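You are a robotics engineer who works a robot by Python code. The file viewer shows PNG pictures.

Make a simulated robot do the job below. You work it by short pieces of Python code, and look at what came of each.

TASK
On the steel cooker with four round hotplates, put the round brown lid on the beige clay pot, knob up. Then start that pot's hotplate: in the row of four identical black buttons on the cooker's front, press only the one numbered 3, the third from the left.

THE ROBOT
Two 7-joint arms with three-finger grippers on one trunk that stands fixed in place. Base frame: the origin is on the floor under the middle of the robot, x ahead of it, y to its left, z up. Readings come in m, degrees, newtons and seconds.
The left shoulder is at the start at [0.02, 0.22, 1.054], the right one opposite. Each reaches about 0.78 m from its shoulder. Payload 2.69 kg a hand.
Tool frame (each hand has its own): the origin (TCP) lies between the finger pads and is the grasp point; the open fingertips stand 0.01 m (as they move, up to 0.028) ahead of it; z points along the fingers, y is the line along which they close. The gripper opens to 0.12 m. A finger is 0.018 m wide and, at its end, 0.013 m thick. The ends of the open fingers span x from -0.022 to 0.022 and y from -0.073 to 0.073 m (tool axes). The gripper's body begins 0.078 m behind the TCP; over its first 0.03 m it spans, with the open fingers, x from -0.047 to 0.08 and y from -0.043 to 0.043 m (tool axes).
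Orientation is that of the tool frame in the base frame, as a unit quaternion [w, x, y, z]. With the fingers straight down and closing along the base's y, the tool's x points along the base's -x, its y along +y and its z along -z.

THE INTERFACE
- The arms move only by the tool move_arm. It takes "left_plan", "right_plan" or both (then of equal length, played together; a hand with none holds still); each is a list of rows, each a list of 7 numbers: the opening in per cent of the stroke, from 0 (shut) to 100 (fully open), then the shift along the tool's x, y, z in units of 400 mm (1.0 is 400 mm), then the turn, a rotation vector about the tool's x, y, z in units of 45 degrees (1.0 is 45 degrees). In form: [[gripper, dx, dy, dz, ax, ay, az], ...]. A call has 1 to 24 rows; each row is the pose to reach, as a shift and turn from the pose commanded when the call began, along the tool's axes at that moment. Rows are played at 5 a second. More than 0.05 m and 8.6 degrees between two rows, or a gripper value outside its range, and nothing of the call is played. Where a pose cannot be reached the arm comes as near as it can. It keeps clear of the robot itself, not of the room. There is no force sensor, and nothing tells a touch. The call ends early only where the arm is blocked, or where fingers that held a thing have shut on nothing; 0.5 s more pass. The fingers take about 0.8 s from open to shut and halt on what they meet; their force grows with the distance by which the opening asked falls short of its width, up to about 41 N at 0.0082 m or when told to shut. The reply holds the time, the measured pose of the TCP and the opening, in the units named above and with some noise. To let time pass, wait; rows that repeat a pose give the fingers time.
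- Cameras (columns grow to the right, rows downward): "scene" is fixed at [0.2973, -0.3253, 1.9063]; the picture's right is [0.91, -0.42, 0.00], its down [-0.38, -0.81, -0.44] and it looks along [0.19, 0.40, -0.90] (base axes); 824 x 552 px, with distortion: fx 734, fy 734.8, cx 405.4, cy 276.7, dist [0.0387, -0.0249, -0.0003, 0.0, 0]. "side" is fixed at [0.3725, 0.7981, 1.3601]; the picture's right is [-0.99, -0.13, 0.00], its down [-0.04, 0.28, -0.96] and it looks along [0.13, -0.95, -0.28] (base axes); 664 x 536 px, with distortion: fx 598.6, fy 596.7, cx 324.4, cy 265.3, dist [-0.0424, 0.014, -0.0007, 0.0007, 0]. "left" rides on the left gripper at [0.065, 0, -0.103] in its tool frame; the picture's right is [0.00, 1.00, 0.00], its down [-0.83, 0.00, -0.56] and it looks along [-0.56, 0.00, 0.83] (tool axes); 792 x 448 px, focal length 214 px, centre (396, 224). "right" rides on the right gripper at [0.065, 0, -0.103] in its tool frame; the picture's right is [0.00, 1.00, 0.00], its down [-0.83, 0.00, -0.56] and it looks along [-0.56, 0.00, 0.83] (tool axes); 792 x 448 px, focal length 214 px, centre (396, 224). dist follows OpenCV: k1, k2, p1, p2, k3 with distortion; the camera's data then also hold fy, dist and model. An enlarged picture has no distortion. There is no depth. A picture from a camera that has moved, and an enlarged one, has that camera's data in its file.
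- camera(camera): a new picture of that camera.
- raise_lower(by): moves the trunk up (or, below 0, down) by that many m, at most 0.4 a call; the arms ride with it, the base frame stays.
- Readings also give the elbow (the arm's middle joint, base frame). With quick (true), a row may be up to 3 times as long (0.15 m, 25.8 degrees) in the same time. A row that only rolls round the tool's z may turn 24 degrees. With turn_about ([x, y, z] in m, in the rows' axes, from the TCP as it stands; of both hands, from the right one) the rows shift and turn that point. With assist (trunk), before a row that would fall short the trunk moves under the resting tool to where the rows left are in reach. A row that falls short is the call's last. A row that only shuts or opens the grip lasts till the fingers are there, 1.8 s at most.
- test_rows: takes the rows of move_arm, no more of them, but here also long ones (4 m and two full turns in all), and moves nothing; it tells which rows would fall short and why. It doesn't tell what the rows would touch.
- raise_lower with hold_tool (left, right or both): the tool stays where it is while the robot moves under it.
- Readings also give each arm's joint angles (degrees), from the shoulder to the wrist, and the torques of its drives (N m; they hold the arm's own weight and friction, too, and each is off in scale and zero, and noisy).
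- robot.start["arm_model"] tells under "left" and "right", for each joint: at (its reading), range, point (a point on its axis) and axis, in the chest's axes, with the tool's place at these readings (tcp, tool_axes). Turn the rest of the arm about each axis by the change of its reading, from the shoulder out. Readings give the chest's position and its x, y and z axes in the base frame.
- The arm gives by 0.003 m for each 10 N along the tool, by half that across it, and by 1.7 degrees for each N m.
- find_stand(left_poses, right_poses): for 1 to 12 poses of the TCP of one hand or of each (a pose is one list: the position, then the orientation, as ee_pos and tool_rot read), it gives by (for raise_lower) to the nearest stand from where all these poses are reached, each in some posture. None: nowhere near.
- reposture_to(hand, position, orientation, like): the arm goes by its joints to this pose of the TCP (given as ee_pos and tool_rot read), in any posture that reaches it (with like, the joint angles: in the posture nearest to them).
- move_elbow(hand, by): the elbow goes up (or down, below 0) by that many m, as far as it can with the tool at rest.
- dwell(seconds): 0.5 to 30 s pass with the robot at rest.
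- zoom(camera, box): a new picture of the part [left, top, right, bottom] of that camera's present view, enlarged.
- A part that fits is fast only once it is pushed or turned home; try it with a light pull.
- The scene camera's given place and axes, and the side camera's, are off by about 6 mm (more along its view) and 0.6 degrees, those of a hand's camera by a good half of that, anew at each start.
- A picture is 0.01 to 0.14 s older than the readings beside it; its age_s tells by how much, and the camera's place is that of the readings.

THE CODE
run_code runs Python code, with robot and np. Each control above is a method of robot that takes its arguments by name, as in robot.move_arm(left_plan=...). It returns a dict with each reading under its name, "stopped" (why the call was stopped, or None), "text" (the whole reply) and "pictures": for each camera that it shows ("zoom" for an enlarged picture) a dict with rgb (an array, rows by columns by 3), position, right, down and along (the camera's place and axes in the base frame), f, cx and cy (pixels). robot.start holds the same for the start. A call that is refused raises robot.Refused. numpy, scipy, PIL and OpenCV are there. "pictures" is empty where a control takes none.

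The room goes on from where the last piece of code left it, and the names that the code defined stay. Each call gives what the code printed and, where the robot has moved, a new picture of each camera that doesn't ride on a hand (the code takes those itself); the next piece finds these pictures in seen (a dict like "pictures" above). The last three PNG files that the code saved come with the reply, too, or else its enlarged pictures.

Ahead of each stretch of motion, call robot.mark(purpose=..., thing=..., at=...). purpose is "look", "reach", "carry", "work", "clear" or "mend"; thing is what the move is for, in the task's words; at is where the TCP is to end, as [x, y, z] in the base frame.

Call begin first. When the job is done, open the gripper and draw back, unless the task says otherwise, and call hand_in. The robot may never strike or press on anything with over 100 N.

Request:
begin()

```text
The code runs in /workdir/runs/start0.
clock: 0.0
left_ee_pos: [0.3073, 0.1537, 1.1724]
left_tool_rot: [0.0, -0.001, 1.0, 0.0]
left_gripper_width: 0.12
left_joint angles: [167.9, 30.1, 67.6, 85.8, -37.0, -107.9, 53.2]
left_joint torques: [7.52, -0.61, 2.76, -3.43, -0.2, -0.13, 0.1]
left_elbow: [0.1446, 0.3429, 1.2894]
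right_ee_pos: [0.2495, -0.1284, 1.215]
right_tool_rot: [0.0, 0.0, 1.0, -0.001]
right_gripper_width: 0.1202
right_joint angles: [169.6, 28.0, 79.0, 84.2, -32.0, -115.1, 64.1]
right_joint torques: [7.86, -1.45, 3.75, -3.14, -0.02, 0.07, 0.08]
right_elbow: [0.1346, -0.3297, 1.2986]
trunk travel left (down, up): [-0.416, 0.022]
chest position: [0.0003, 0.0006, 1.0591]
chest axes: [[0.9723, 0.0, -0.2336], [0.0, 1.0, 0.0], [0.2336, 0.0, 0.9723]]
at 0 s; pictures: scene, side
```

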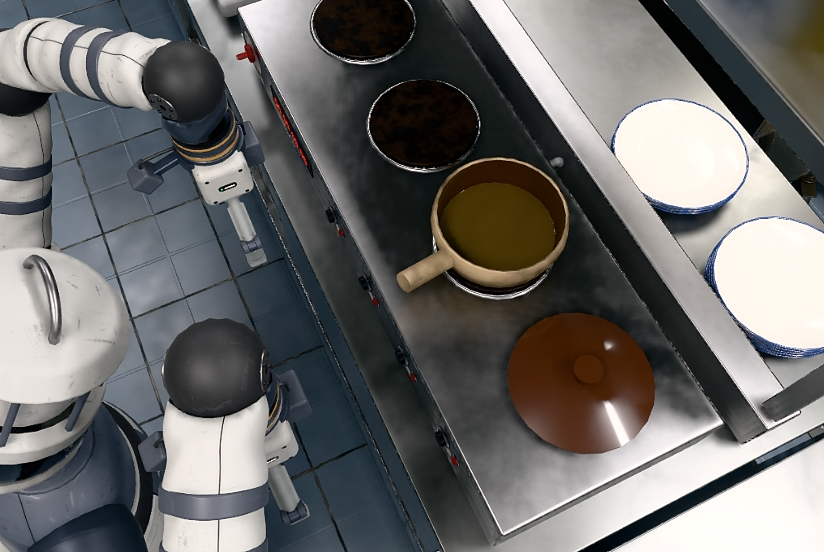

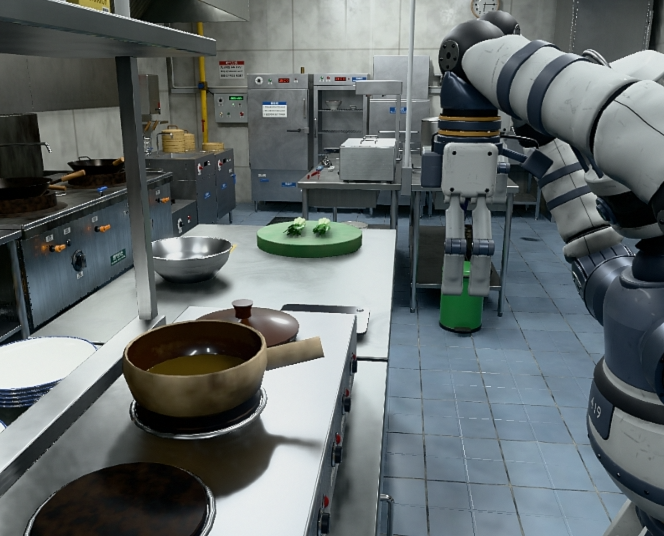

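```python
import cv2, json
from PIL import Image
print(robot.start.keys())
print(robot.start['arm_model'])
for k,v in robot.start['pictures'].items():
    print(k,{a:b for a,b in v.items() if a!='rgb'})
r=robot.camera(camera='right'); l=robot.camera(camera='left')
print(r['text'])
Image.fromarray(r['pictures']['right']['rgb']).save('r.png')
Image.fromarray(l['pictures']['left']['rgb']).save('l.png')
P0r=r['pictures']['right'];P0l=l['pictures']['left']
print({a:b for a,b in P0r.items() if a!='rgb'})
```

```text
dict_keys(['stopped', 'text', 'clock', 'left_ee_pos', 'left_tool_rot', 'left_gripper_width', 'left_joint angles', 'left_joint torques', 'left_elbow', 'right_ee_pos', 'right_tool_rot', 'right_gripper_width', 'right_joint angles', 'right_joint torques', 'right_elbow', 'trunk travel left (down, up)', 'chest position', 'chest axes', 'pictures', 'arm_model'])
{'left': {'at': [167.91, 30.08, 67.56, 85.83, -36.99, -107.95, 53.21], 'range': [[-66.0, 170.0], [-23.0, 147.0], [-147.0, 147.0], [2.0, 144.0], [-164.0, 164.0], [-115.0, 115.0], [-172.0, 172.0]], 'point': [[0.02, 0.1542, 0.0], [0.02, 0.2202, 0.0], [0.0358, 0.264, 0.0739], [0.0861, 0.3435, 0.257], [0.1317, 0.2938, 0.3174], [0.2198, 0.1547, 0.3966], [0.2327, 0.1547, 0.3432]], 'axis': [[0.0, -1.0, 0.0], [-0.9778, 0.0, 0.2094], [-0.1812, -0.5012, -0.8461], [0.8637, 0.3303, -0.3806], [-0.4822, 0.7613, -0.4336], [-0.7781, -0.5995, -0.1874], [-0.2344, 0.0004, 0.9721]], 'slides': [False, False, False, False, False, False, False], 'tcp': [0.2715, 0.1546, 0.1824], 'tool_axes': [[-0.9721, -0.0008, -0.2344], [-0.0007, 1.0, -0.0006], [0.2344, -0.0004, -0.9721]]}, 'right': {'at': [169.58, 27.96, 79.02, 84.17, -32.01, -115.06, 64.12], 'range': [[-66.0, 170.0], [-23.0, 147.0], [-147.0, 147.0], [2.0, 144.0], [-164.0, 164.0], [-115.0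, 115.0], [-172.0, 172.0]], 'point': [[0.02, -0.1542, 0.0], [0.02, -0.2202, 0.0], [0.034, -0.2612, 0.0759], [0.0742, -0.3322, 0.2648], [0.1025, -0.2778, 0.3314], [0.1546, -0.1289, 0.4236], [0.1675, -0.1289, 0.3702]], 'axis': [[0.0, -1.0, 0.0], [0.9835, 0.0, -0.1809], [0.1598, -0.4689, 0.8687], [-0.9493, 0.1682, 0.2654], [0.2854, 0.8149, 0.5044], [0.8747, -0.4366, 0.2104], [0.2339, 0.0, -0.9723]], 'slides': [False, False, False, False, False, False, False], 'tcp': [0.2062, -0.1289, 0.2094], 'tool_axes': [[-0.9723, 0.0001, -0.2339], [0.0001, 1.0, 0.0001], [0.2339, 0.0, -0.9723]]}}
scene {'position': array([ 0.2973, -0.3253,  1.9063]), 'right': array([ 0.9053, -0.4247,  0.    ]), 'down': array([-0.3814, -0.813 , -0.44  ]), 'along': array([ 0.1868,  0.3983, -0.898 ]), 'f': 734.0, 'cx': 405.4, 'cy': 276.7, 'fy': 734.8, 'dist': array([ 0.0387, -0.0249, -0.0003,  0.    ,  0.    ]), 'model': 'radial', 'age_s': 0.108}
right {'position': array([ 0.1851, -0.1302,  1.3174]), 'right': array([-0.0057,  1.    ,  0.0012]), 'down': array([0.8323, 0.004 , 0.5545]), 'along': array([ 0.5545,  0.0041, -0.8323]), 'f': 213.7, 'cx': 396.0, 'cy': 224.0, 'age_s': 0.056}
left {'position': array([0.2412, 0.155 , 1.2766]), 'right': array([2.8e-03, 1.0e+00, 6.0e-04]), 'down': array([ 0.8296, -0.0026,  0.5585]), 'along': array([ 0.5585, -0.001 , -0.8296]), 'f': 213.7, 'cx': 396.0, 'cy': 224.0, 'age_s': 0.038}
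side {'position': array([0.3725, 0.7981, 1.3601]), 'right': array([-0.9913, -0.1316,  0.    ]), 'down': array([-0.0375,  0.2824, -0.9585]), 'along': array([ 0.1262, -0.9502, -0.2849]), 'f': 598.6, 'cx': 324.4, 'cy': 265.3, 'fy': 596.7, 'dist': array([-0.0424,  0.014 , -0.0007,  0.0007,  0.    ]), 'model': 'radial', 'age_s': 0.091}
taken
{'position': array([ 0.1851, -0.1302,  1.3174]), 'right': array([-0.0057,  1.    ,  0.0012]), 'down': array([0.8323, 0.004 , 0.5545]), 'along': array([ 0.5545,  0.0041, -0.8323]), 'f': 213.7, 'cx': 396.0, 'cy': 224.0, 'age_s': 0.056}
at 0 s; pictures: r.png, l.png
```

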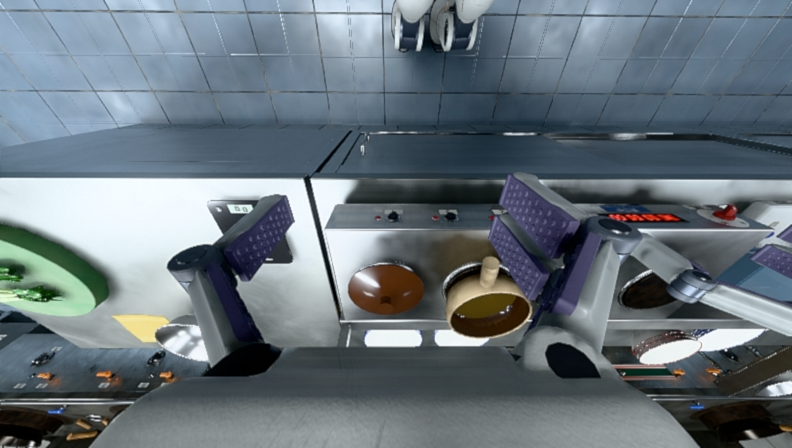

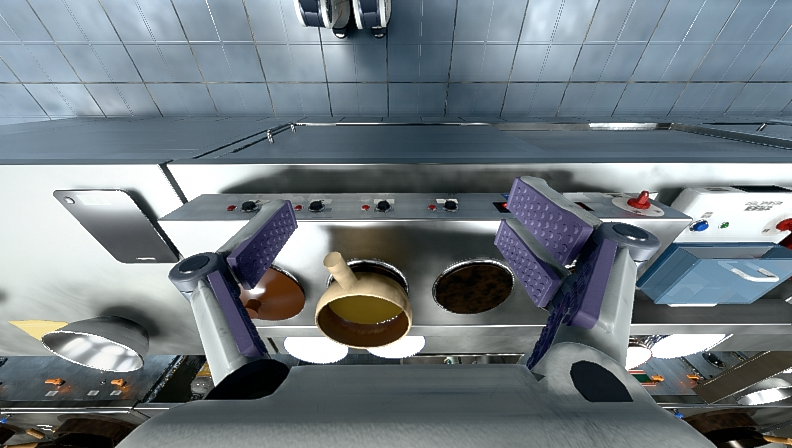

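```python
def zoom(cam,box,name,rot=False):
    z=robot.zoom(camera=cam,box=box)['pictures']['zoom']
    im=z['rgb']
    Image.fromarray(im[::-1,::-1] if rot else im).save(name)
    print(name,im.shape,{a:b for a,b in z.items() if a!='rgb'})
    return z
zl=zoom('left',[200,160,480,260],'a.png',True)
zr=zoom('right',[330,180,540,350],'b.png',True)
zs=zoom('side',[110,270,380,460],'c.png')
```

```text
a.png (448, 792, 3) {'position': array([0.2412, 0.155 , 1.2766]), 'right': array([2.8e-03, 1.0e+00, 6.0e-04]), 'down': array([ 0.8296, -0.0026,  0.5585]), 'along': array([ 0.5585, -0.001 , -0.8296]), 'f': 604.5, 'cx': 554.4, 'cy': 263.6, 'age_s': 0.038}
b.png (448, 792, 3) {'position': array([ 0.1851, -0.1302,  1.3174]), 'right': array([-0.0057,  1.    ,  0.0012]), 'down': array([0.8323, 0.004 , 0.5545]), 'along': array([ 0.5545,  0.0041, -0.8323]), 'f': 563.2, 'cx': 293.2, 'cy': 116.0, 'age_s': 0.056}
c.png (536, 664, 3) {'position': array([0.3725, 0.7981, 1.3601]), 'right': array([-0.9913, -0.1316,  0.    ]), 'down': array([-0.0375,  0.2824, -0.9585]), 'along': array([ 0.1262, -0.9502, -0.2849]), 'f': 1458.2, 'cx': 527.8, 'cy': 21.8, 'age_s': 0.091}
at 0 s; pictures: a.png, b.png, c.png
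```

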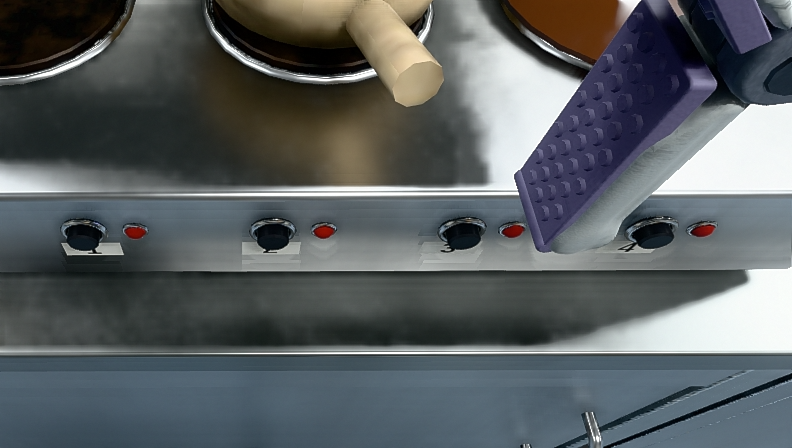

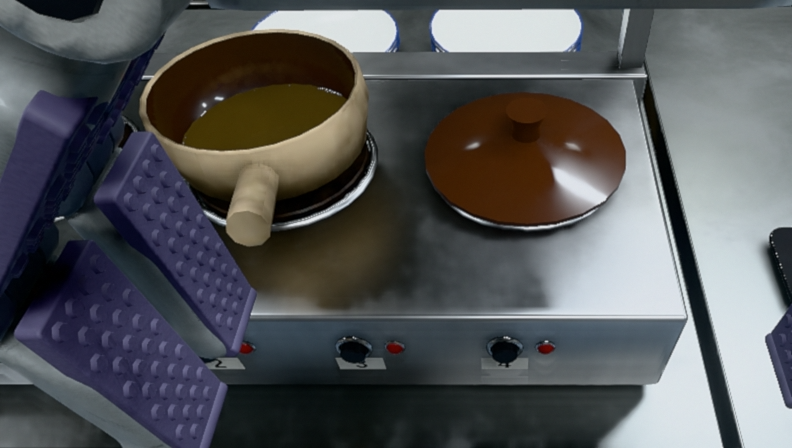

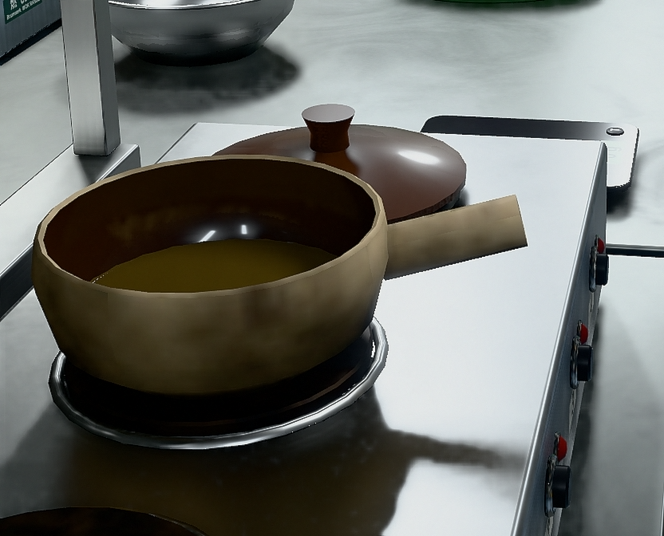

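```python
zc1=zoom('scene',[490,300,680,470],'a.png')
zc2=zoom('scene',[385,140,625,310],'b.png')
zs2=zoom('side',[190,280,310,370],'c.png')
```

```text
a.png (549, 824, 3) {'position': array([ 0.2973, -0.3253,  1.9063]), 'right': array([ 0.9053, -0.4247,  0.    ]), 'down': array([-0.3814, -0.813 , -0.44  ]), 'along': array([ 0.1868,  0.3983, -0.898 ]), 'f': 2380.7, 'cx': -167.9, 'cy': -75.3, 'age_s': 0.108}
b.png (549, 824, 3) {'position': array([ 0.2973, -0.3253,  1.9063]), 'right': array([ 0.9053, -0.4247,  0.    ]), 'down': array([-0.3814, -0.813 , -0.44  ]), 'along': array([ 0.1868,  0.3983, -0.898 ]), 'f': 2377.2, 'cx': 90.5, 'cy': 441.4, 'age_s': 0.108}
c.png (536, 664, 3) {'position': array([0.3725, 0.7981, 1.3601]), 'right': array([-0.9913, -0.1316,  0.    ]), 'down': array([-0.0375,  0.2824, -0.9585]), 'along': array([ 0.1262, -0.9502, -0.2849]), 'f': 3295.1, 'cx': 743.0, 'cy': -63.0, 'age_s': 0.091}
at 0 s; pictures: a.png, b.png, c.png
```

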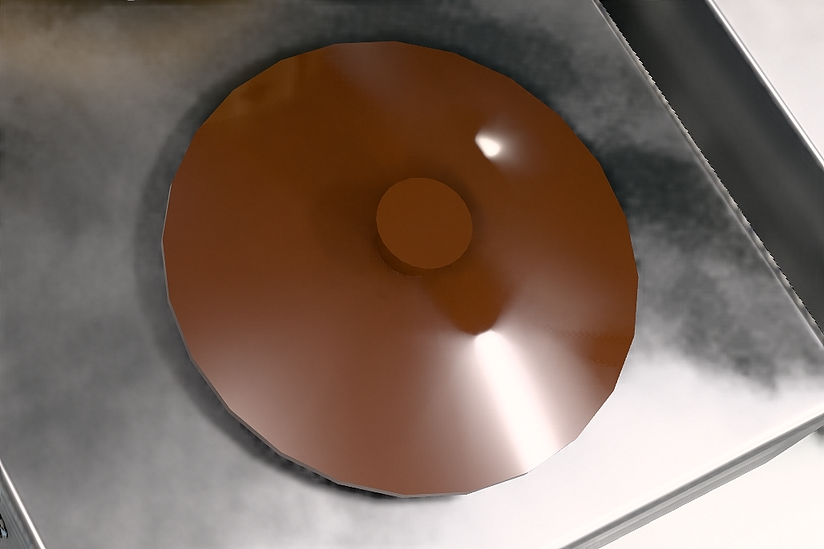

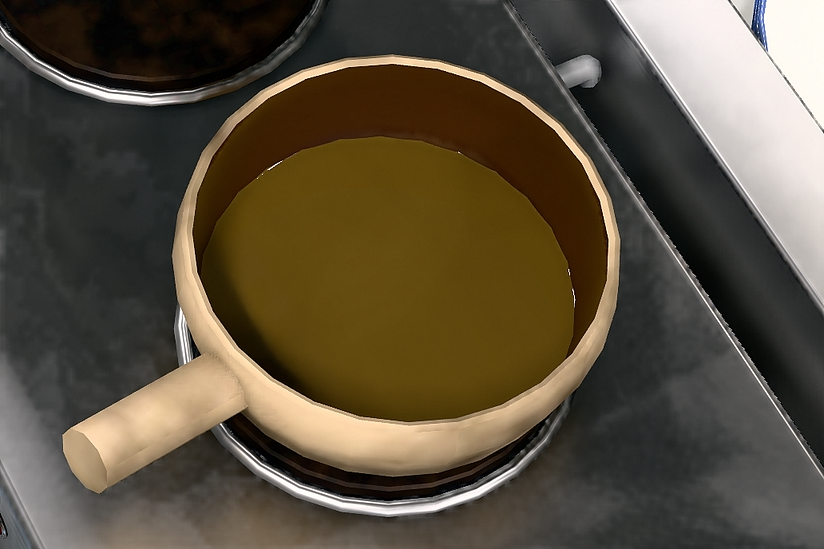

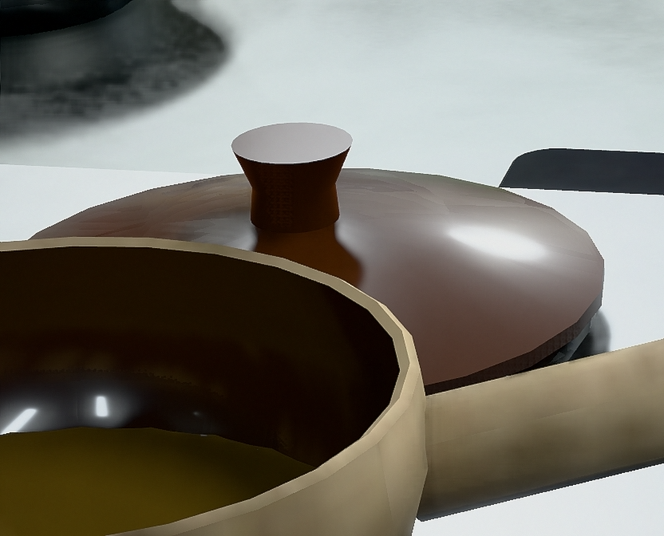

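```python
from scipy.optimize import least_squares
from scipy.spatial.transform import Rotation as R
def ray(p,uv):
    u,v=uv
    fy=p.get('fy',p['f'])
    if 'dist' in p:
        K=np.array([[p['f'],0,p['cx']],[0,fy,p['cy']],[0,0,1]])
        x,y=cv2.undistortPoints(np.array([[[u,v]]],float),K,np.array(p['dist']))[0,0]
    else: x,y=(u-p['cx'])/p['f'],(v-p['cy'])/fy
    d=np.array(p['right'])*x+np.array(p['down'])*y+np.array(p['along'])
    return np.array(p['position']),d/np.linalg.norm(d)
def proj(p,X):
    X=np.atleast_2d(X)-p['position']
    c=np.stack([X@p['right'],X@p['down'],X@p['along']],1)
    fy=p.get('fy',p['f'])
    K=np.array([[p['f'],0,p['cx']],[0,fy,p['cy']],[0,0,1]])
    return cv2.projectPoints(c,np.zeros(3),np.zeros(3),K,np.array(p.get('dist',np.zeros(5)),float))[0][:,0]
def tri(*obs):
    A=np.zeros((3,3));b=np.zeros(3)
    rs=[ray(p,uv) for p,uv in obs]
    for o,d in rs:
        M=np.eye(3)-np.outer(d,d);A+=M;b+=M@o
    X=np.linalg.solve(A,b)
    return X.round(4),[round(float(np.linalg.norm(np.cross(X-o,d))),4) for o,d in rs]
def atz(p,uv,z):
    o,d=ray(p,uv);return o+d*(z-o[2])/d[2]
def rot(u,v): return (791-u,447-v)
print('knob',tri((zc1,(424.5,223)),(zs2,(292,143)),(zr,rot(525,110))))
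print('knob',tri((zc1,(424.5,223)),(zs2,(292,143))))
print('knob',tri((zs2,(292,143)),(zr,rot(525,110))))
print('handle end',tri((zc2,(84,459)),(zs,(522,220)),(zr,rot(248,227)),(zl,rot(418,84))))
print('handle end',tri((zr,rot(248,227)),(zl,rot(418,84))))
print('b3',tri((zr,rot(353,353)),(zl,rot(464,238))))
print('b3',tri((zr,rot(353,353)),(zl,rot(464,238)),(zs,(590,363))))
print('b4',tri((zr,rot(505,353)),(zl,rot(656,237)),(zs,(607,269))))
print('lamp3',tri((zr,rot(395,348)),(zl,rot(512,231)),(zs,(584,333))))
print('corner',tri((zr,rot(686,318)),(zs,(605,143))))
```

```text
knob (array([ 0.641 , -0.1485,  1.0024]), [0.0043, 0.0007, 0.0044])
knob (array([ 0.641 , -0.145 ,  1.0048]), [0.0008, 0.0008])
knob (array([ 0.6416, -0.1524,  1.0006]), [0.0013, 0.0013])
handle end (array([0.4747, 0.0551, 1.0233]), [0.0046, 0.0016, 0.0045, 0.0043])
handle end (array([0.4751, 0.0524, 1.0228]), [0.0035, 0.0035])
b3 (array([ 0.4413, -0.0035,  0.904 ]), [0.0036, 0.0036])
b3 (array([ 0.4413, -0.0033,  0.9027]), [0.0028, 0.0044, 0.0015])
b4 (array([ 0.4413, -0.1355,  0.9032]), [0.0027, 0.0049, 0.0024])
lamp3 (array([ 0.4475, -0.0389,  0.9026]), [0.0035, 0.0038, 0.0002])
corner (array([ 0.4535, -0.2838,  0.9369]), [0.0011, 0.0011])
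at 0 s; pictures: none, as the robot has not moved
```

```python
zlp=zoom('left',[280,245,460,355],'a.png',True)
zrp=zoom('right',[415,255,565,340],'b.png',True)
zsp=zoom('side',[115,305,280,445],'c.png')
```

```text
a.png (448, 792, 3) {'position': array([0.2412, 0.155 , 1.2766]), 'right': array([2.8e-03, 1.0e+00, 6.0e-04]), 'down': array([ 0.8296, -0.0026,  0.5585]), 'along': array([ 0.5585, -0.001 , -0.8296]), 'f': 870.4, 'cx': 501.9, 'cy': -85.5, 'age_s': 0.038}
b.png (448, 792, 3) {'position': array([ 0.1851, -0.1302,  1.3174]), 'right': array([-0.0057,  1.    ,  0.0012]), 'down': array([0.8323, 0.004 , 0.5545]), 'along': array([ 0.5545,  0.0041, -0.8323]), 'f': 1126.4, 'cx': -99.4, 'cy': -163.4, 'age_s': 0.056}
c.png (536, 664, 3) {'position': array([0.3725, 0.7981, 1.3601]), 'right': array([-0.9913, -0.1316,  0.    ]), 'down': array([-0.0375,  0.2824, -0.9585]), 'along': array([ 0.1262, -0.9502, -0.2849]), 'f': 2256.1, 'cx': 814.3, 'cy': -150.1, 'age_s': 0.091}
at 0 s; pictures: a.png, b.png, c.png
```

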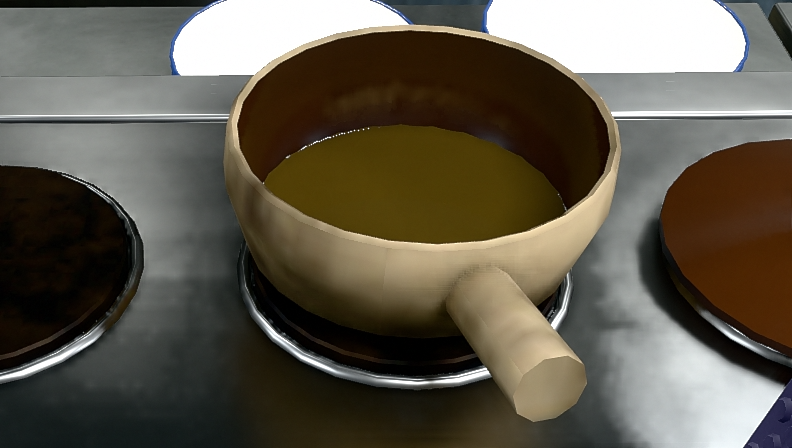

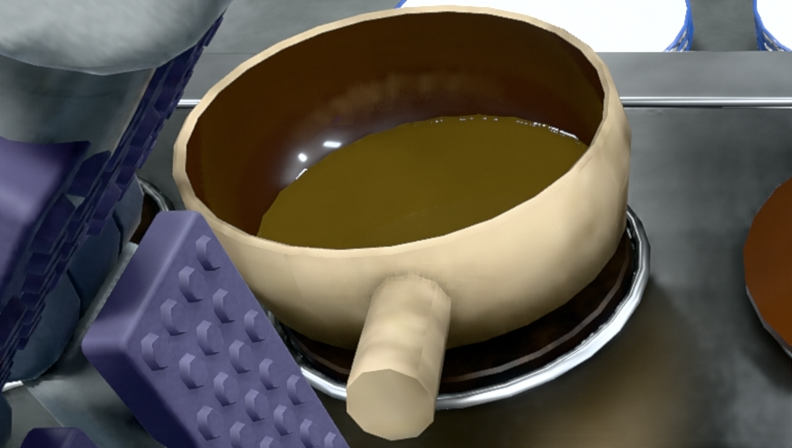

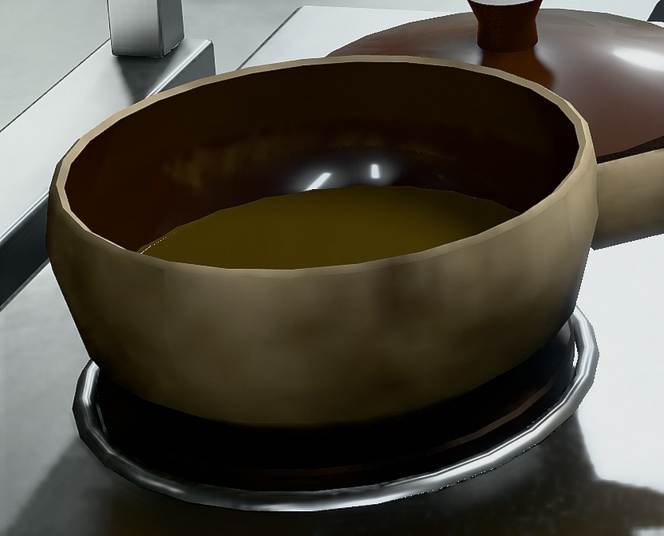

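```python
def inner(p,seed,thr):
    im=cv2.GaussianBlur(p['rgb'],(3,3),0).astype(int)
    m=(im[...,2]<thr).astype(np.uint8)
    m=cv2.morphologyEx(m,cv2.MORPH_OPEN,np.ones((3,3),np.uint8))
    n,lab=cv2.connectedComponents(m)
    mm=(lab==lab[seed[1],seed[0]]).astype(np.uint8)
    c=max(cv2.findContours(mm,cv2.RETR_EXTERNAL,cv2.CHAIN_APPROX_NONE)[0],key=len)[:,0]
    return c
rims={'scene':(zc2,inner(zc2,(400,250),60)),'side':(zsp,inner(zsp,(350,230),35)),'left':(zlp,inner(zlp,rot(420,190),55)),'right':(zrp,inner(zrp,rot(420,190),70))}
ims=[]
for k,(p,c) in rims.items():
    im=p['rgb'].copy();im[c[:,1],c[:,0]]=[0,255,0];ims.append(cv2.resize(im,(600,400)))
Image.fromarray(np.vstack([np.hstack(ims[:2]),np.hstack(ims[2:])])).save('a.png')
zrl=zoom('right',[335,250,440,325],'b.png',True)
zrb=zoom('right',[365,195,475,240],'c.png',True)
```

```text
b.png (448, 792, 3) {'position': array([ 0.1851, -0.1302,  1.3174]), 'right': array([-0.0057,  1.    ,  0.0012]), 'down': array([0.8323, 0.004 , 0.5545]), 'along': array([ 0.5545,  0.0041, -0.8323]), 'f': 1276.6, 'cx': 446.8, 'cy': -155.3, 'age_s': 0.056}
c.png (448, 792, 3) {'position': array([ 0.1851, -0.1302,  1.3174]), 'right': array([-0.0057,  1.    ,  0.0012]), 'down': array([0.8323, 0.004 , 0.5545]), 'along': array([ 0.5545,  0.0041, -0.8323]), 'f': 1538.7, 'cx': 223.2, 'cy': 270.8, 'age_s': 0.056}
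at 0 s; pictures: a.png, b.png, c.png
```

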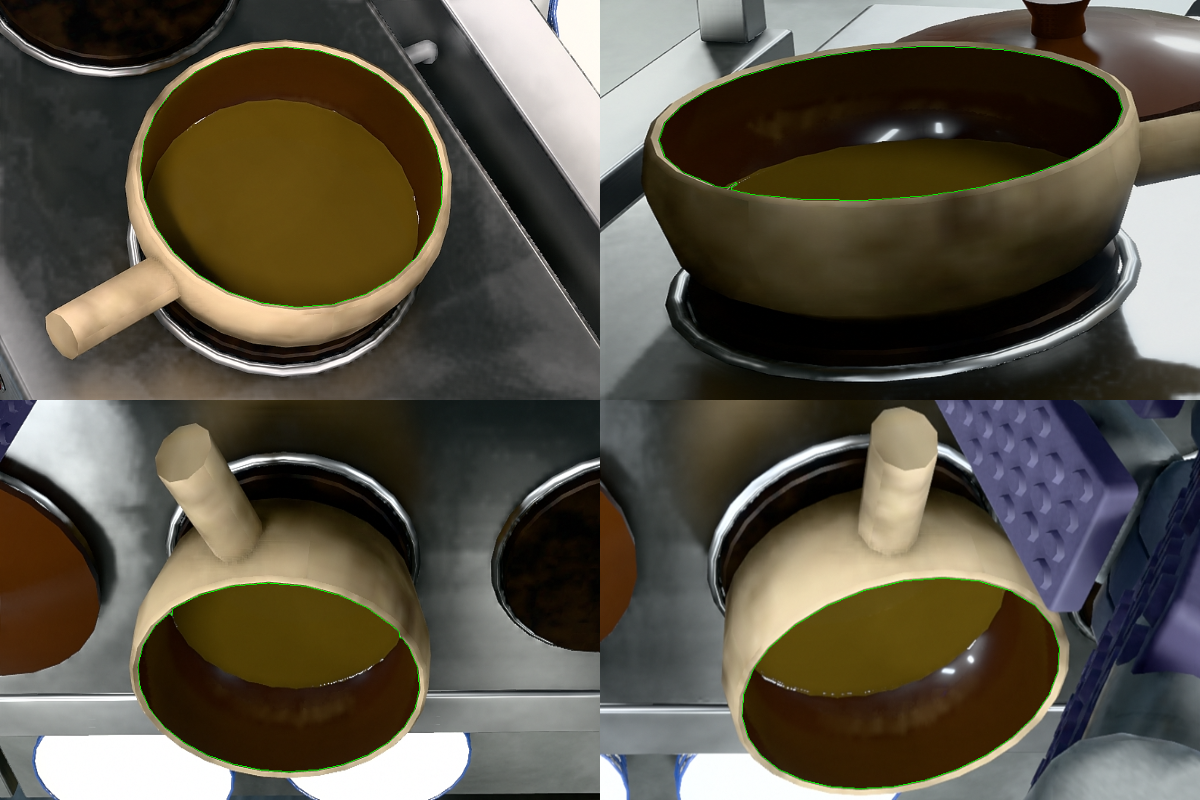

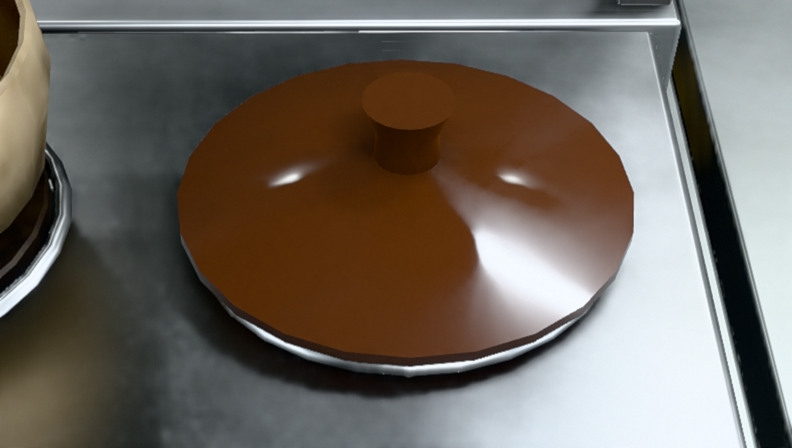

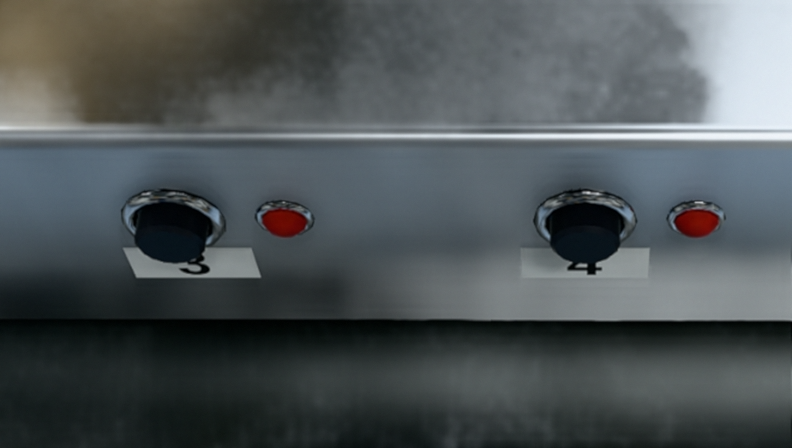

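```python
cams=['scene','side','left','right']
sig={'scene':(0.005,0.5),'side':(0.005,0.5),'left':(0.003,0.3),'right':(0.003,0.3)}
def adj(p,e):
    q=dict(p);Rm=R.from_rotvec(e[3:]).as_matrix()
    q['position']=p['position']+e[:3]
    for a in('right','down','along'):q[a]=Rm@p[a]
    return q
def rays(p,uv):
    uv=np.asarray(uv,float)
    x=(uv[:,0]-p['cx'])/p['f'];y=(uv[:,1]-p['cy'])/p['f']
    return np.outer(x,p['right'])+np.outer(y,p['down'])+p['along']
def circ_res(p,uv,c,r):
    th=np.linspace(0,2*np.pi,361)
    X=c+r*np.stack([np.cos(th),np.sin(th),0*th],1)
    U=proj(p,X);uv=np.asarray(uv,float)
    D=np.linalg.norm(uv[:,None]-U[None,:-1],axis=2);i=D.argmin(1)
    t=U[i+1]-U[i];t/=np.linalg.norm(t,axis=1)[:,None]
    d=uv-U[i]
    return (d[:,0]*t[:,1]-d[:,1]*t[:,0])
pts={
 'knob':[('scene',zc1,(424.5,223)),('side',zs2,(292,143)),('right',zrl,rot(408.5,100))],
 'handle':[('scene',zc2,(84,459)),('left',zlp,rot(550,389)),('right',zrp,rot(390,404))],
 'b3':[('right',zrb,rot(170,244)),('left',zl,rot(464,241))],
 'b4':[('right',zrb,rot(585,244)),('left',zl,rot(656,240))],
 'lamp3':[('right',zrb,rot(285,222)),('left',zl,rot(512,231)),('side',zs,(584,333))],
 'lamp4':[('right',zrb,rot(697,222)),('left',zl,rot(703,230)),('side',zs,(601,245))],
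}
circs={'rim':[(k,p,c[::len(c)//20]) for k,(p,c) in rims.items()],
 'lid':[('scene',zc1,[(333,44),(395,41),(455,53),(513,79),(562,116),(600,164),(627,221),(638,277),(633,336),(614,391),(577,438),(281,60),(233,91),(196,131),(171,184)]),
        ('right',zrl,[rot(*a) for a in [(178,197),(191,158),(215,124),(252,96),(296,76),(345,64),(450,63),(502,75),(549,95),(591,123),(620,156),(633,194),(633,232),(401,358),(335,351),(468,353)]])]}
names=list(pts);cn=list(circs)
x0=np.concatenate([np.zeros(24)]+[tri(*[(p,uv) for _,p,uv in pts[n]])[0] for n in names]+[[0.64,0.07,1.03,0.09],[0.64,-0.148,0.96,0.1]])
def unpack(x):
    E={c:x[6*i:6*i+6] for i,c in enumerate(cams)}
    Pn={n:x[24+3*i:27+3*i] for i,n in enumerate(names)}
    o=24+3*len(names)
    C={n:x[o+4*i:o+4*i+4] for i,n in enumerate(cn)}
    return E,Pn,C
def fun(x):
    E,Pn,C=unpack(x);res=[]
    for c in cams: res+=list(E[c][:3]/sig[c][0])+list(np.degrees(E[c][3:])/sig[c][1])
    for n in names:
        for c,p,uv in pts[n]: res+=list((proj(adj(p,E[c]),Pn[n])[0]-uv)/1.5)
    for n in cn:
        for c,p,uv in circs[n]: res+=list(circ_res(adj(p,E[c]),uv,C[n][:3],C[n][3])/2)
    return np.array(res)
s=least_squares(fun,x0,x_scale=0.01,loss='soft_l1')
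E,Pn,C=unpack(s.x)
np.set_printoptions(precision=4,suppress=True)
print(s.cost,len(s.fun));
for c in cams:print(c,E[c][:3],np.degrees(E[c][3:]))
print(Pn);print(C)
cov=np.linalg.inv(s.jac.T@s.jac);print(np.sqrt(np.diag(cov))[24:])
zsh=zoom('side',[0,0,330,360],'a.png')
zl2=zoom('left',[200,290,560,400],'b.png',True)
zc3=zoom('scene',[520,0,824,460],'c.png')
```

```text
8.172024838534599 170
scene [-0.0021 -0.0016  0.0025] [-0.15    0.0097 -0.0653]
side [-0.0018 -0.0012  0.0012] [-0.2091 -0.2226 -0.0862]
left [ 0.001  -0.0006 -0.0026] [0.0597 0.2101 0.0558]
right [0.0003 0.0018 0.0008] [ 0.305  -0.5936 -0.0002]
{'knob': array([ 0.6388, -0.1496,  1.0095]), 'handle': array([0.4728, 0.0546, 1.0274]), 'b3': array([ 0.4377, -0.0001,  0.91  ]), 'b4': array([ 0.4372, -0.1297,  0.9113]), 'lamp3': array([ 0.4456, -0.0351,  0.9104]), 'lamp4': array([ 0.4451, -0.1647,  0.9116])}
{'rim': array([0.6384, 0.0903, 1.0344, 0.088 ]), 'lid': array([ 0.6388, -0.1495,  0.964 ,  0.0979])}
[0.0034 0.0029 0.0035 0.0026 0.0023 0.0032 0.0027 0.0025 0.0041 0.0028
 0.0028 0.0042 0.0026 0.0025 0.0039 0.0027 0.0029 0.004  0.0031 0.0025
 0.0032 0.0005 0.0035 0.003  0.0037 0.0006]
a.png (536, 664, 3) {'position': array([0.3725, 0.7981, 1.3601]), 'right': array([-0.9913, -0.1316,  0.    ]), 'down': array([-0.0375,  0.2824, -0.9585]), 'along': array([ 0.1262, -0.9502, -0.2849]), 'f': 874.1, 'cx': 510.2, 'cy': 395.3, 'age_s': 0.091}
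b.png (448, 792, 3) {'position': array([0.2412, 0.155 , 1.2766]), 'right': array([0.0028, 1.    , 0.0006]), 'down': array([ 0.8296, -0.0026,  0.5585]), 'along': array([ 0.5585, -0.001 , -0.8296]), 'f': 470.2, 'cx': 431.2, 'cy': -42.2, 'age_s': 0.038}
c.png (549, 824, 3) {'position': array([ 0.2973, -0.3253,  1.9063]), 'right': array([ 0.9053, -0.4247,  0.    ]), 'down': array([-0.3814, -0.813 , -0.44  ]), 'along': array([ 0.1868,  0.3983, -0.898 ]), 'f': 881.6, 'cx': 323.4, 'cy': 329.9, 'age_s': 0.108}
at 0 s; pictures: a.png, b.png, c.png
```

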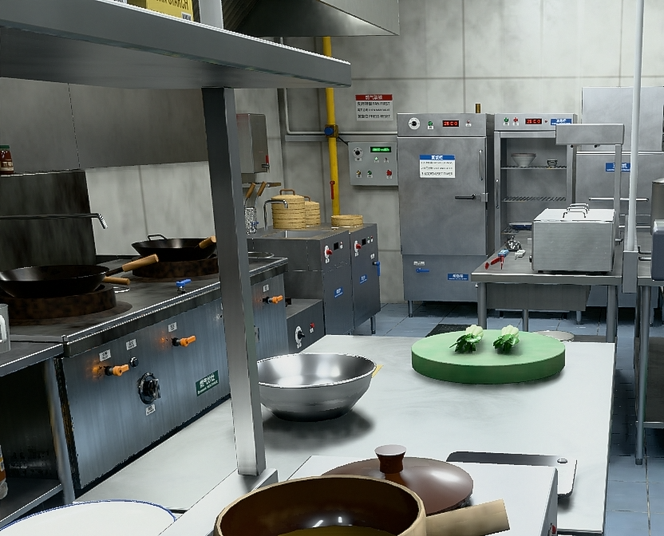

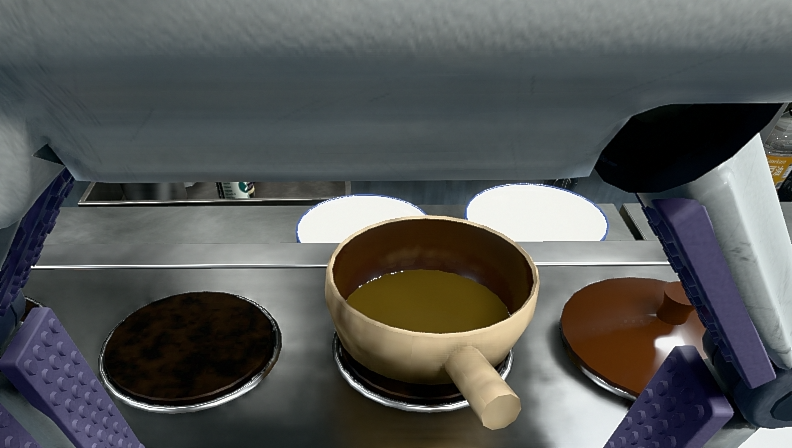

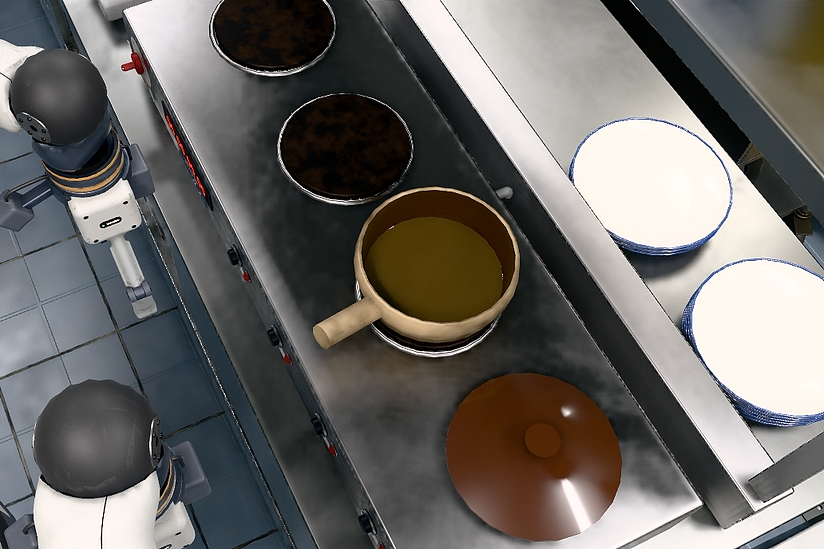

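```python
S=adj(robot.start['pictures']['scene'],E['scene']);D=adj(robot.start['pictures']['side'],E['side'])
print('post',tri((S,(772,412)),(D,(148,320))))
def xz_line(p,uv):
    o,d=ray(p,uv);return o[[0,2]],d[[0,2]]
def inter(a,b):
    t=np.linalg.solve(np.stack([a[1],-b[1]],1),b[0]-a[0]);return a[0]+t[0]*a[1]
print('shelf top edge',inter(xz_line(D,(215,39)),xz_line(S,(824,160))))
print('shelf low edge',inter(xz_line(D,(215,56)),xz_line(S,(824,187))))
z2=adj(zs2,E['side'])
def aty(p,uv,y):
    o,d=ray(p,uv);return o+d*(y-o[1])/d[1]
kn=Pn['knob']
dist=(kn-z2['position'])@z2['along']
print('knob top dia',121/z2['f']*dist,'neck',86/z2['f']*dist)
im=zs2['rgb'].copy()
th=np.linspace(0,2*np.pi,80)
def drawc(im,p,c,r,col):
    U=proj(p,np.array(c)+r*np.stack([np.cos(th),np.sin(th),0*th],1))
    for u in U: cv2.circle(im,tuple(np.round(u).astype(int)),1,col,-1)
for z,r in[(0,0.0183),(-0.012,0.013),(-0.024,0.0135)]: drawc(im,z2,kn+[0,0,z],r,(0,255,0))
drawc(im,z2,C['lid'][:3],0.098,(0,255,255));drawc(im,z2,C['lid'][:3]-[0,0,0.006],0.098,(255,255,0))
Image.fromarray(im).save('a.png')
print('top corner',tri((adj(zr,E['right']),rot(686,318)),(adj(zs,E['side']),(605,143)),(S,(502,533))))
def quat(Rm):
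    q=R.from_matrix(Rm).as_quat();return [q[3],q[0],q[1],q[2]]
def mat(q): return R.from_quat([q[1],q[2],q[3],q[0]]).as_matrix()
Rdown=np.diag([-1.,1,-1])
def Rz(a):return R.from_euler('z',a,degrees=True).as_matrix()
def Ry(a):return R.from_euler('y',a,degrees=True).as_matrix()
for yaw in(0,30,60):
  for tilt in (0,20,35):
    Rm=Rz(yaw)@Ry(-tilt)@Rdown
    r=robot.find_stand(right_poses=[[0.639,-0.15,1.0]+quat(Rm),[0.639,-0.15,1.11]+quat(Rm),[0.638,0.09,1.11]+quat(Rm),[0.638,0.09,1.07]+quat(Rm)])
    print(yaw,tilt,r['text'])
```

```text
post (array([ 0.8769, -0.289 ,  0.9089]), [0.0036, 0.0036])
shelf top edge [0.7118 1.4527]
shelf low edge [0.7209 1.425 ]
knob top dia 0.03793907656434204 neck 0.026964963508540624
top corner (array([ 0.452 , -0.2754,  0.9475]), [0.0014, 0.0004, 0.0017])
0 0 by: None
0 20 by: None
0 35 by: None
30 0 by: None
30 20 by: None
30 35 by: None
60 0 by: None
60 20 by: None
60 35 by: None
at 0 s; pictures: scene, side, a.png
```

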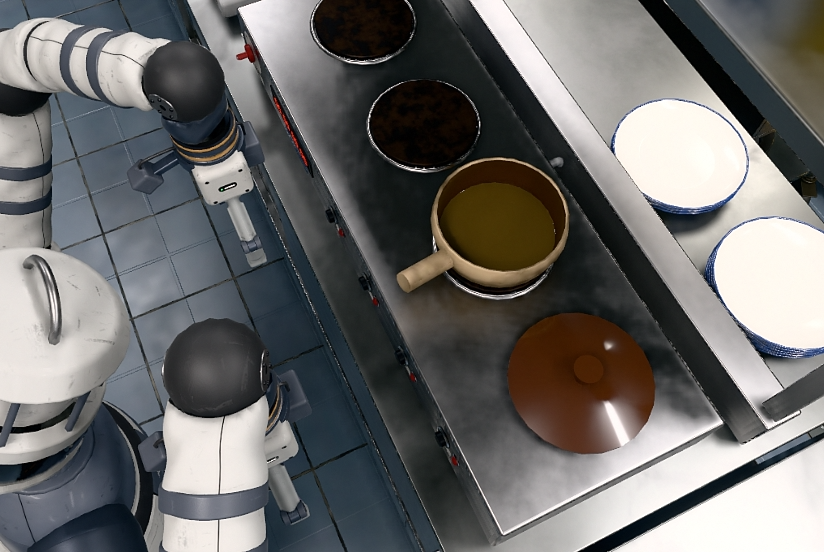

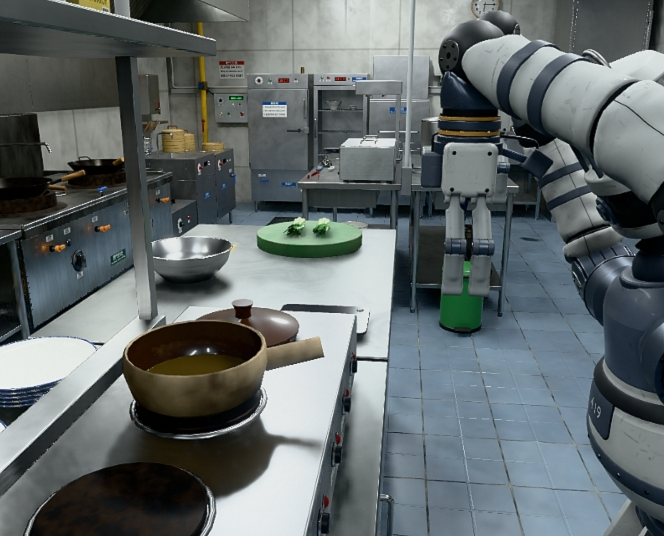

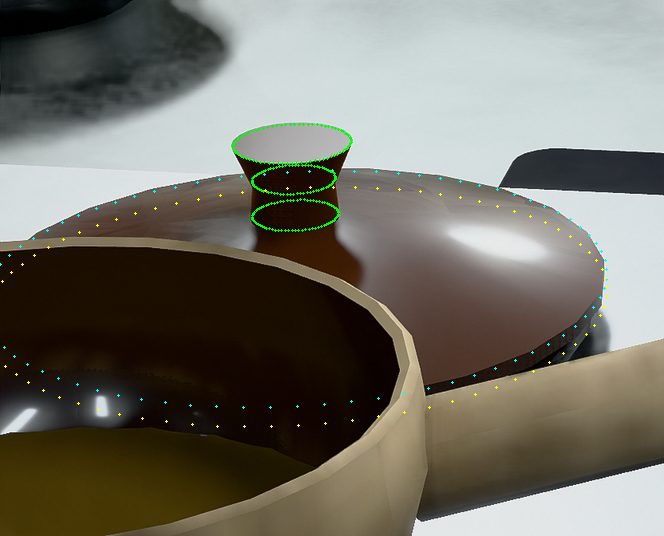

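```python
def Rt(yaw,tilt,roll=0): return Rz(yaw)@Ry(-tilt)@Rdown@Rz(roll)
for nm,p,yaw in(('lid',[0.632,-0.15,1.02],5),('pot',[0.628,0.085,1.095],27),('pothi',[0.628,0.085,1.125],27)):
  for tilt in (0,10,20,25,30,35,40,45,50,55):
    r=robot.find_stand(right_poses=[p+quat(Rt(yaw,tilt))])
    print(nm,yaw,tilt,r['text'])
```

```text
lid 5 0 by: None
lid 5 10 by: None
lid 5 20 by: None
lid 5 25 by: None
lid 5 30 by: 0.0
lid 5 35 by: 0.0
lid 5 40 by: 0.0
lid 5 45 by: 0.0
lid 5 50 by: 0.0
lid 5 55 by: 0.0
pot 27 0 by: None
pot 27 10 by: None
pot 27 20 by: None
pot 27 25 by: None
pot 27 30 by: None
pot 27 35 by: None
pot 27 40 by: None
pot 27 45 by: None
pot 27 50 by: None
pot 27 55 by: 0.0
pothi 27 0 by: None
pothi 27 10 by: None
pothi 27 20 by: None
pothi 27 25 by: None
pothi 27 30 by: None
pothi 27 35 by: None
pothi 27 40 by: None
pothi 27 45 by: None
pothi 27 50 by: None
pothi 27 55 by: None
at 0 s; pictures: scene, side
```

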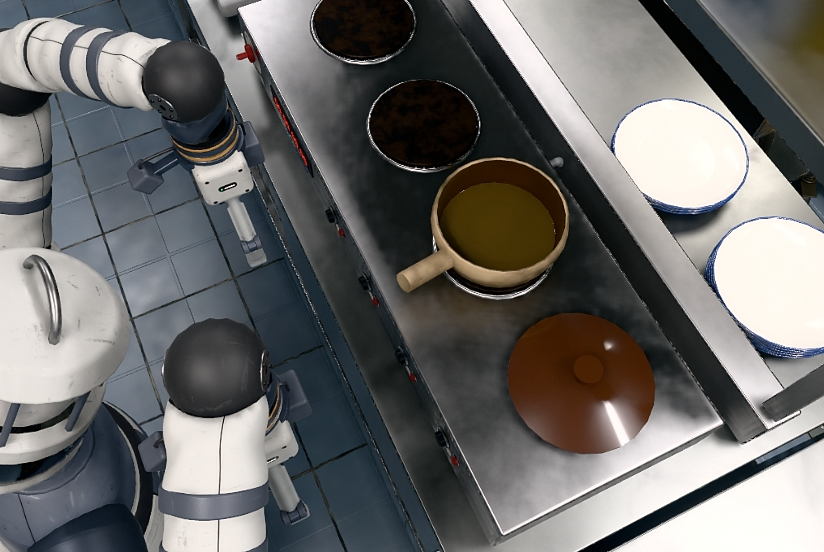

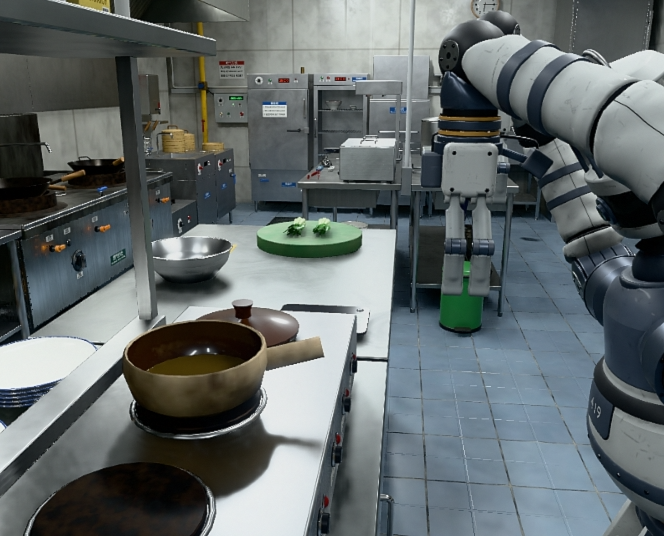

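```python
AM=robot.start['arm_model']
last=robot.start
def fk(hand,q,st=None,allp=False):
    st=st or last
    m=AM[hand];T=np.eye(4);P=[]
    for i in range(7):
        p=np.array(m['point'][i]);a=np.array(m['axis'][i]);a=a/np.linalg.norm(a)
        P.append(T[:3,:3]@p+T[:3,3])
        Ri=R.from_rotvec(a*np.radians(q[i]-m['at'][i])).as_matrix()
        Ti=np.eye(4);Ti[:3,:3]=Ri;Ti[:3,3]=p-Ri@p;T=T@Ti
    Cx=np.array(st['chest axes']).T;c=np.array(st['chest position'])
    pos=Cx@(T[:3,:3]@m['tcp']+T[:3,3])+c;Rm=Cx@T[:3,:3]@np.array(m['tool_axes']).T
    if allp:return pos,Rm,np.array(P)@Cx.T+c
    return pos,Rm
p,Rm,P=fk('right',robot.start['right_joint angles'],allp=True);print(p,Rm,P)
for e in (2,10,20,30,40):
    q=list(robot.start['right_joint angles']);q[3]=e
    P=fk('right',q,allp=True)[2];print(e,np.linalg.norm(P[5]-P[1]))
cmd={'right':(np.array(robot.start['right_ee_pos']),mat(robot.start['right_tool_rot'])),'left':(np.array(robot.start['left_ee_pos']),mat(robot.start['left_tool_rot']))}
def torows(hand,poses):
    p0,R0=cmd[hand]
    return [[float(g)]+list(R0.T@(np.array(p)-p0)/0.4)+list(np.degrees(R.from_matrix(R0.T@Rm).as_rotvec())/45) for g,p,Rm in poses]
kn=np.array([0.6388,-0.1496,1.0095]);pk=np.array([0.6384,0.0903,1.085])
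for tilt in (40,45,48,51,55):
    def tcp(c,yaw): 
        Rm=Rt(yaw,tilt);return (50,c-0.018*Rm[:,2],Rm)
    poses=[tcp(kn+[-0.04,0,0.05],5),tcp(kn,5),tcp(kn+[0,0,0.11],8),tcp(pk+[0,0,0.03],27),tcp(pk,27)]
    r=robot.test_rows(right_plan=torows('right',poses));print(tilt,r['text'],[round(np.linalg.norm(p-0.2203*Rm[:,2]-P[1]),3) for _,p,Rm in poses])
```

```text
[ 0.2496 -0.1286  1.2145] [[-1.      0.     -0.0001]
 [-0.      1.     -0.0005]
 [ 0.0001 -0.0004 -1.    ]] [[ 0.0197 -0.1536  1.0544]
 [ 0.0197 -0.2196  1.0544]
 [ 0.0511 -0.2607  1.1249]
 [ 0.1342 -0.3318  1.2992]
 [ 0.1773 -0.2774  1.3573]
 [ 0.2495 -0.1285  1.4348]
 [ 0.2496 -0.1286  1.3799]]
2 0.5608125088798261
10 0.5627164458671358
20 0.5612475678275843
30 0.555514294670615
40 0.5455605024415362
40 right hand would fall short: row 4, 5 (row 4: the arm is stretched; short by 0.084 m and 7.0 degrees; no clear posture reaches the last pose from here; it does with the tool turned by [14.0, -27.0, 0.0] degrees about the base axes; with assist the robot looks for a place from which the rows are in reach) [np.float64(0.469), np.float64(0.49), np.float64(0.531), np.float64(0.591), np.float64(0.579)]
45 right hand would fall short: row 4 (row 4: the arm is stretched; short by 0.028 m and 2.0 degrees; another posture of the arm reaches the last pose; with assist the robot looks for a place from which the rows are in reach) [np.float64(0.45), np.float64(0.471), np.float64(0.511), np.float64(0.571), np.float64(0.56)]
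48 every row is in reach [np.float64(0.438), np.float64(0.46), np.float64(0.499), np.float64(0.56), np.float64(0.549)]
51 every row is in reach [np.float64(0.427), np.float64(0.45), np.float64(0.488), np.float64(0.549), np.float64(0.538)]
55 every row is in reach [np.float64(0.413), np.float64(0.438), np.float64(0.473), np.float64(0.534), np.float64(0.524)]
at 0 s; pictures: scene, side
```

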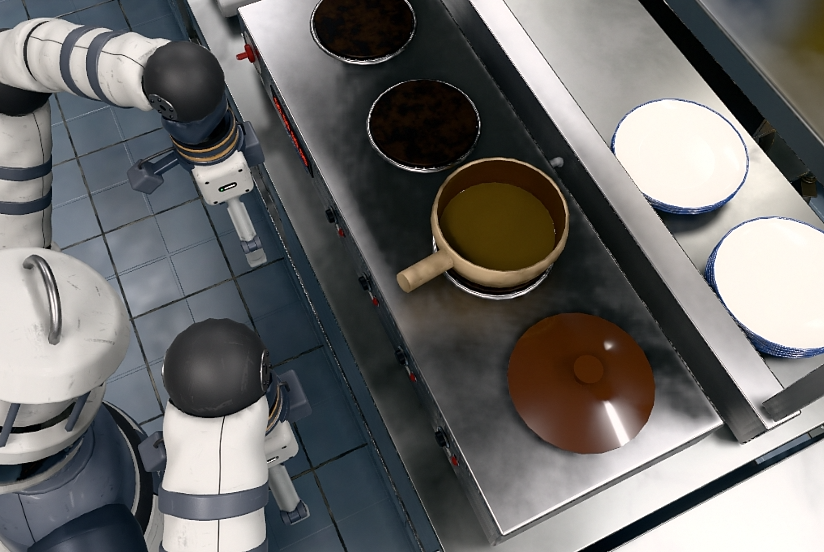

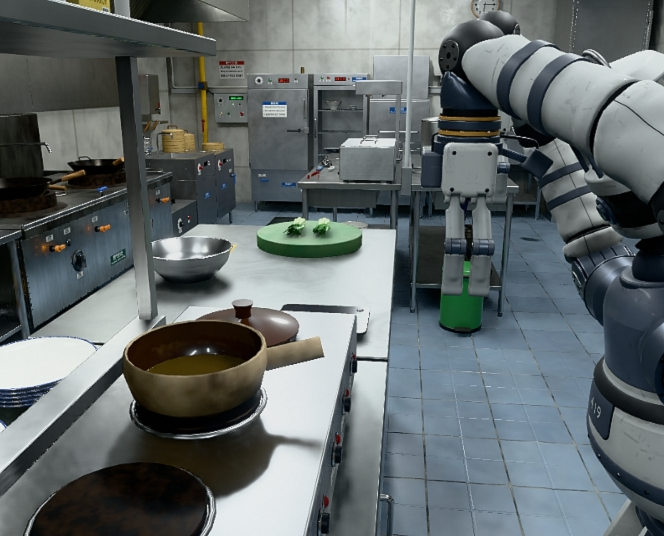

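```python
g1=zoom('side',[400,100,580,310],'a.png')
g2=zoom('scene',[110,110,300,280],'b.png')
g3=zoom('right',[150,150,650,420],'c.png')
print(tri((S,(145,177)),(D,(538,163))))
```

```text
a.png (536, 664, 3) {'position': array([0.3725, 0.7981, 1.3601]), 'right': array([-0.9913, -0.1316,  0.    ]), 'down': array([-0.0375,  0.2824, -0.9585]), 'along': array([ 0.1262, -0.9502, -0.2849]), 'f': 1510.6, 'cx': -89.0, 'cy': 421.9, 'age_s': 0.091}
b.png (549, 824, 3) {'position': array([ 0.2973, -0.3253,  1.9063]), 'right': array([ 0.9053, -0.4247,  0.    ]), 'down': array([-0.3814, -0.813 , -0.44  ]), 'along': array([ 0.1868,  0.3983, -0.898 ]), 'f': 2380.7, 'cx': 1058.6, 'cy': 538.5, 'age_s': 0.108}
c.png (448, 792, 3) {'position': array([ 0.1851, -0.1302,  1.3174]), 'right': array([-0.0057,  1.    ,  0.0012]), 'down': array([0.8323, 0.004 , 0.5545]), 'along': array([ 0.5545,  0.0041, -0.8323]), 'f': 338.5, 'cx': 389.7, 'cy': 127.4, 'age_s': 0.056}
(array([0.2347, 0.1567, 1.2896]), [0.0011, 0.0011])
at 0 s; pictures: a.png, b.png, c.png
```

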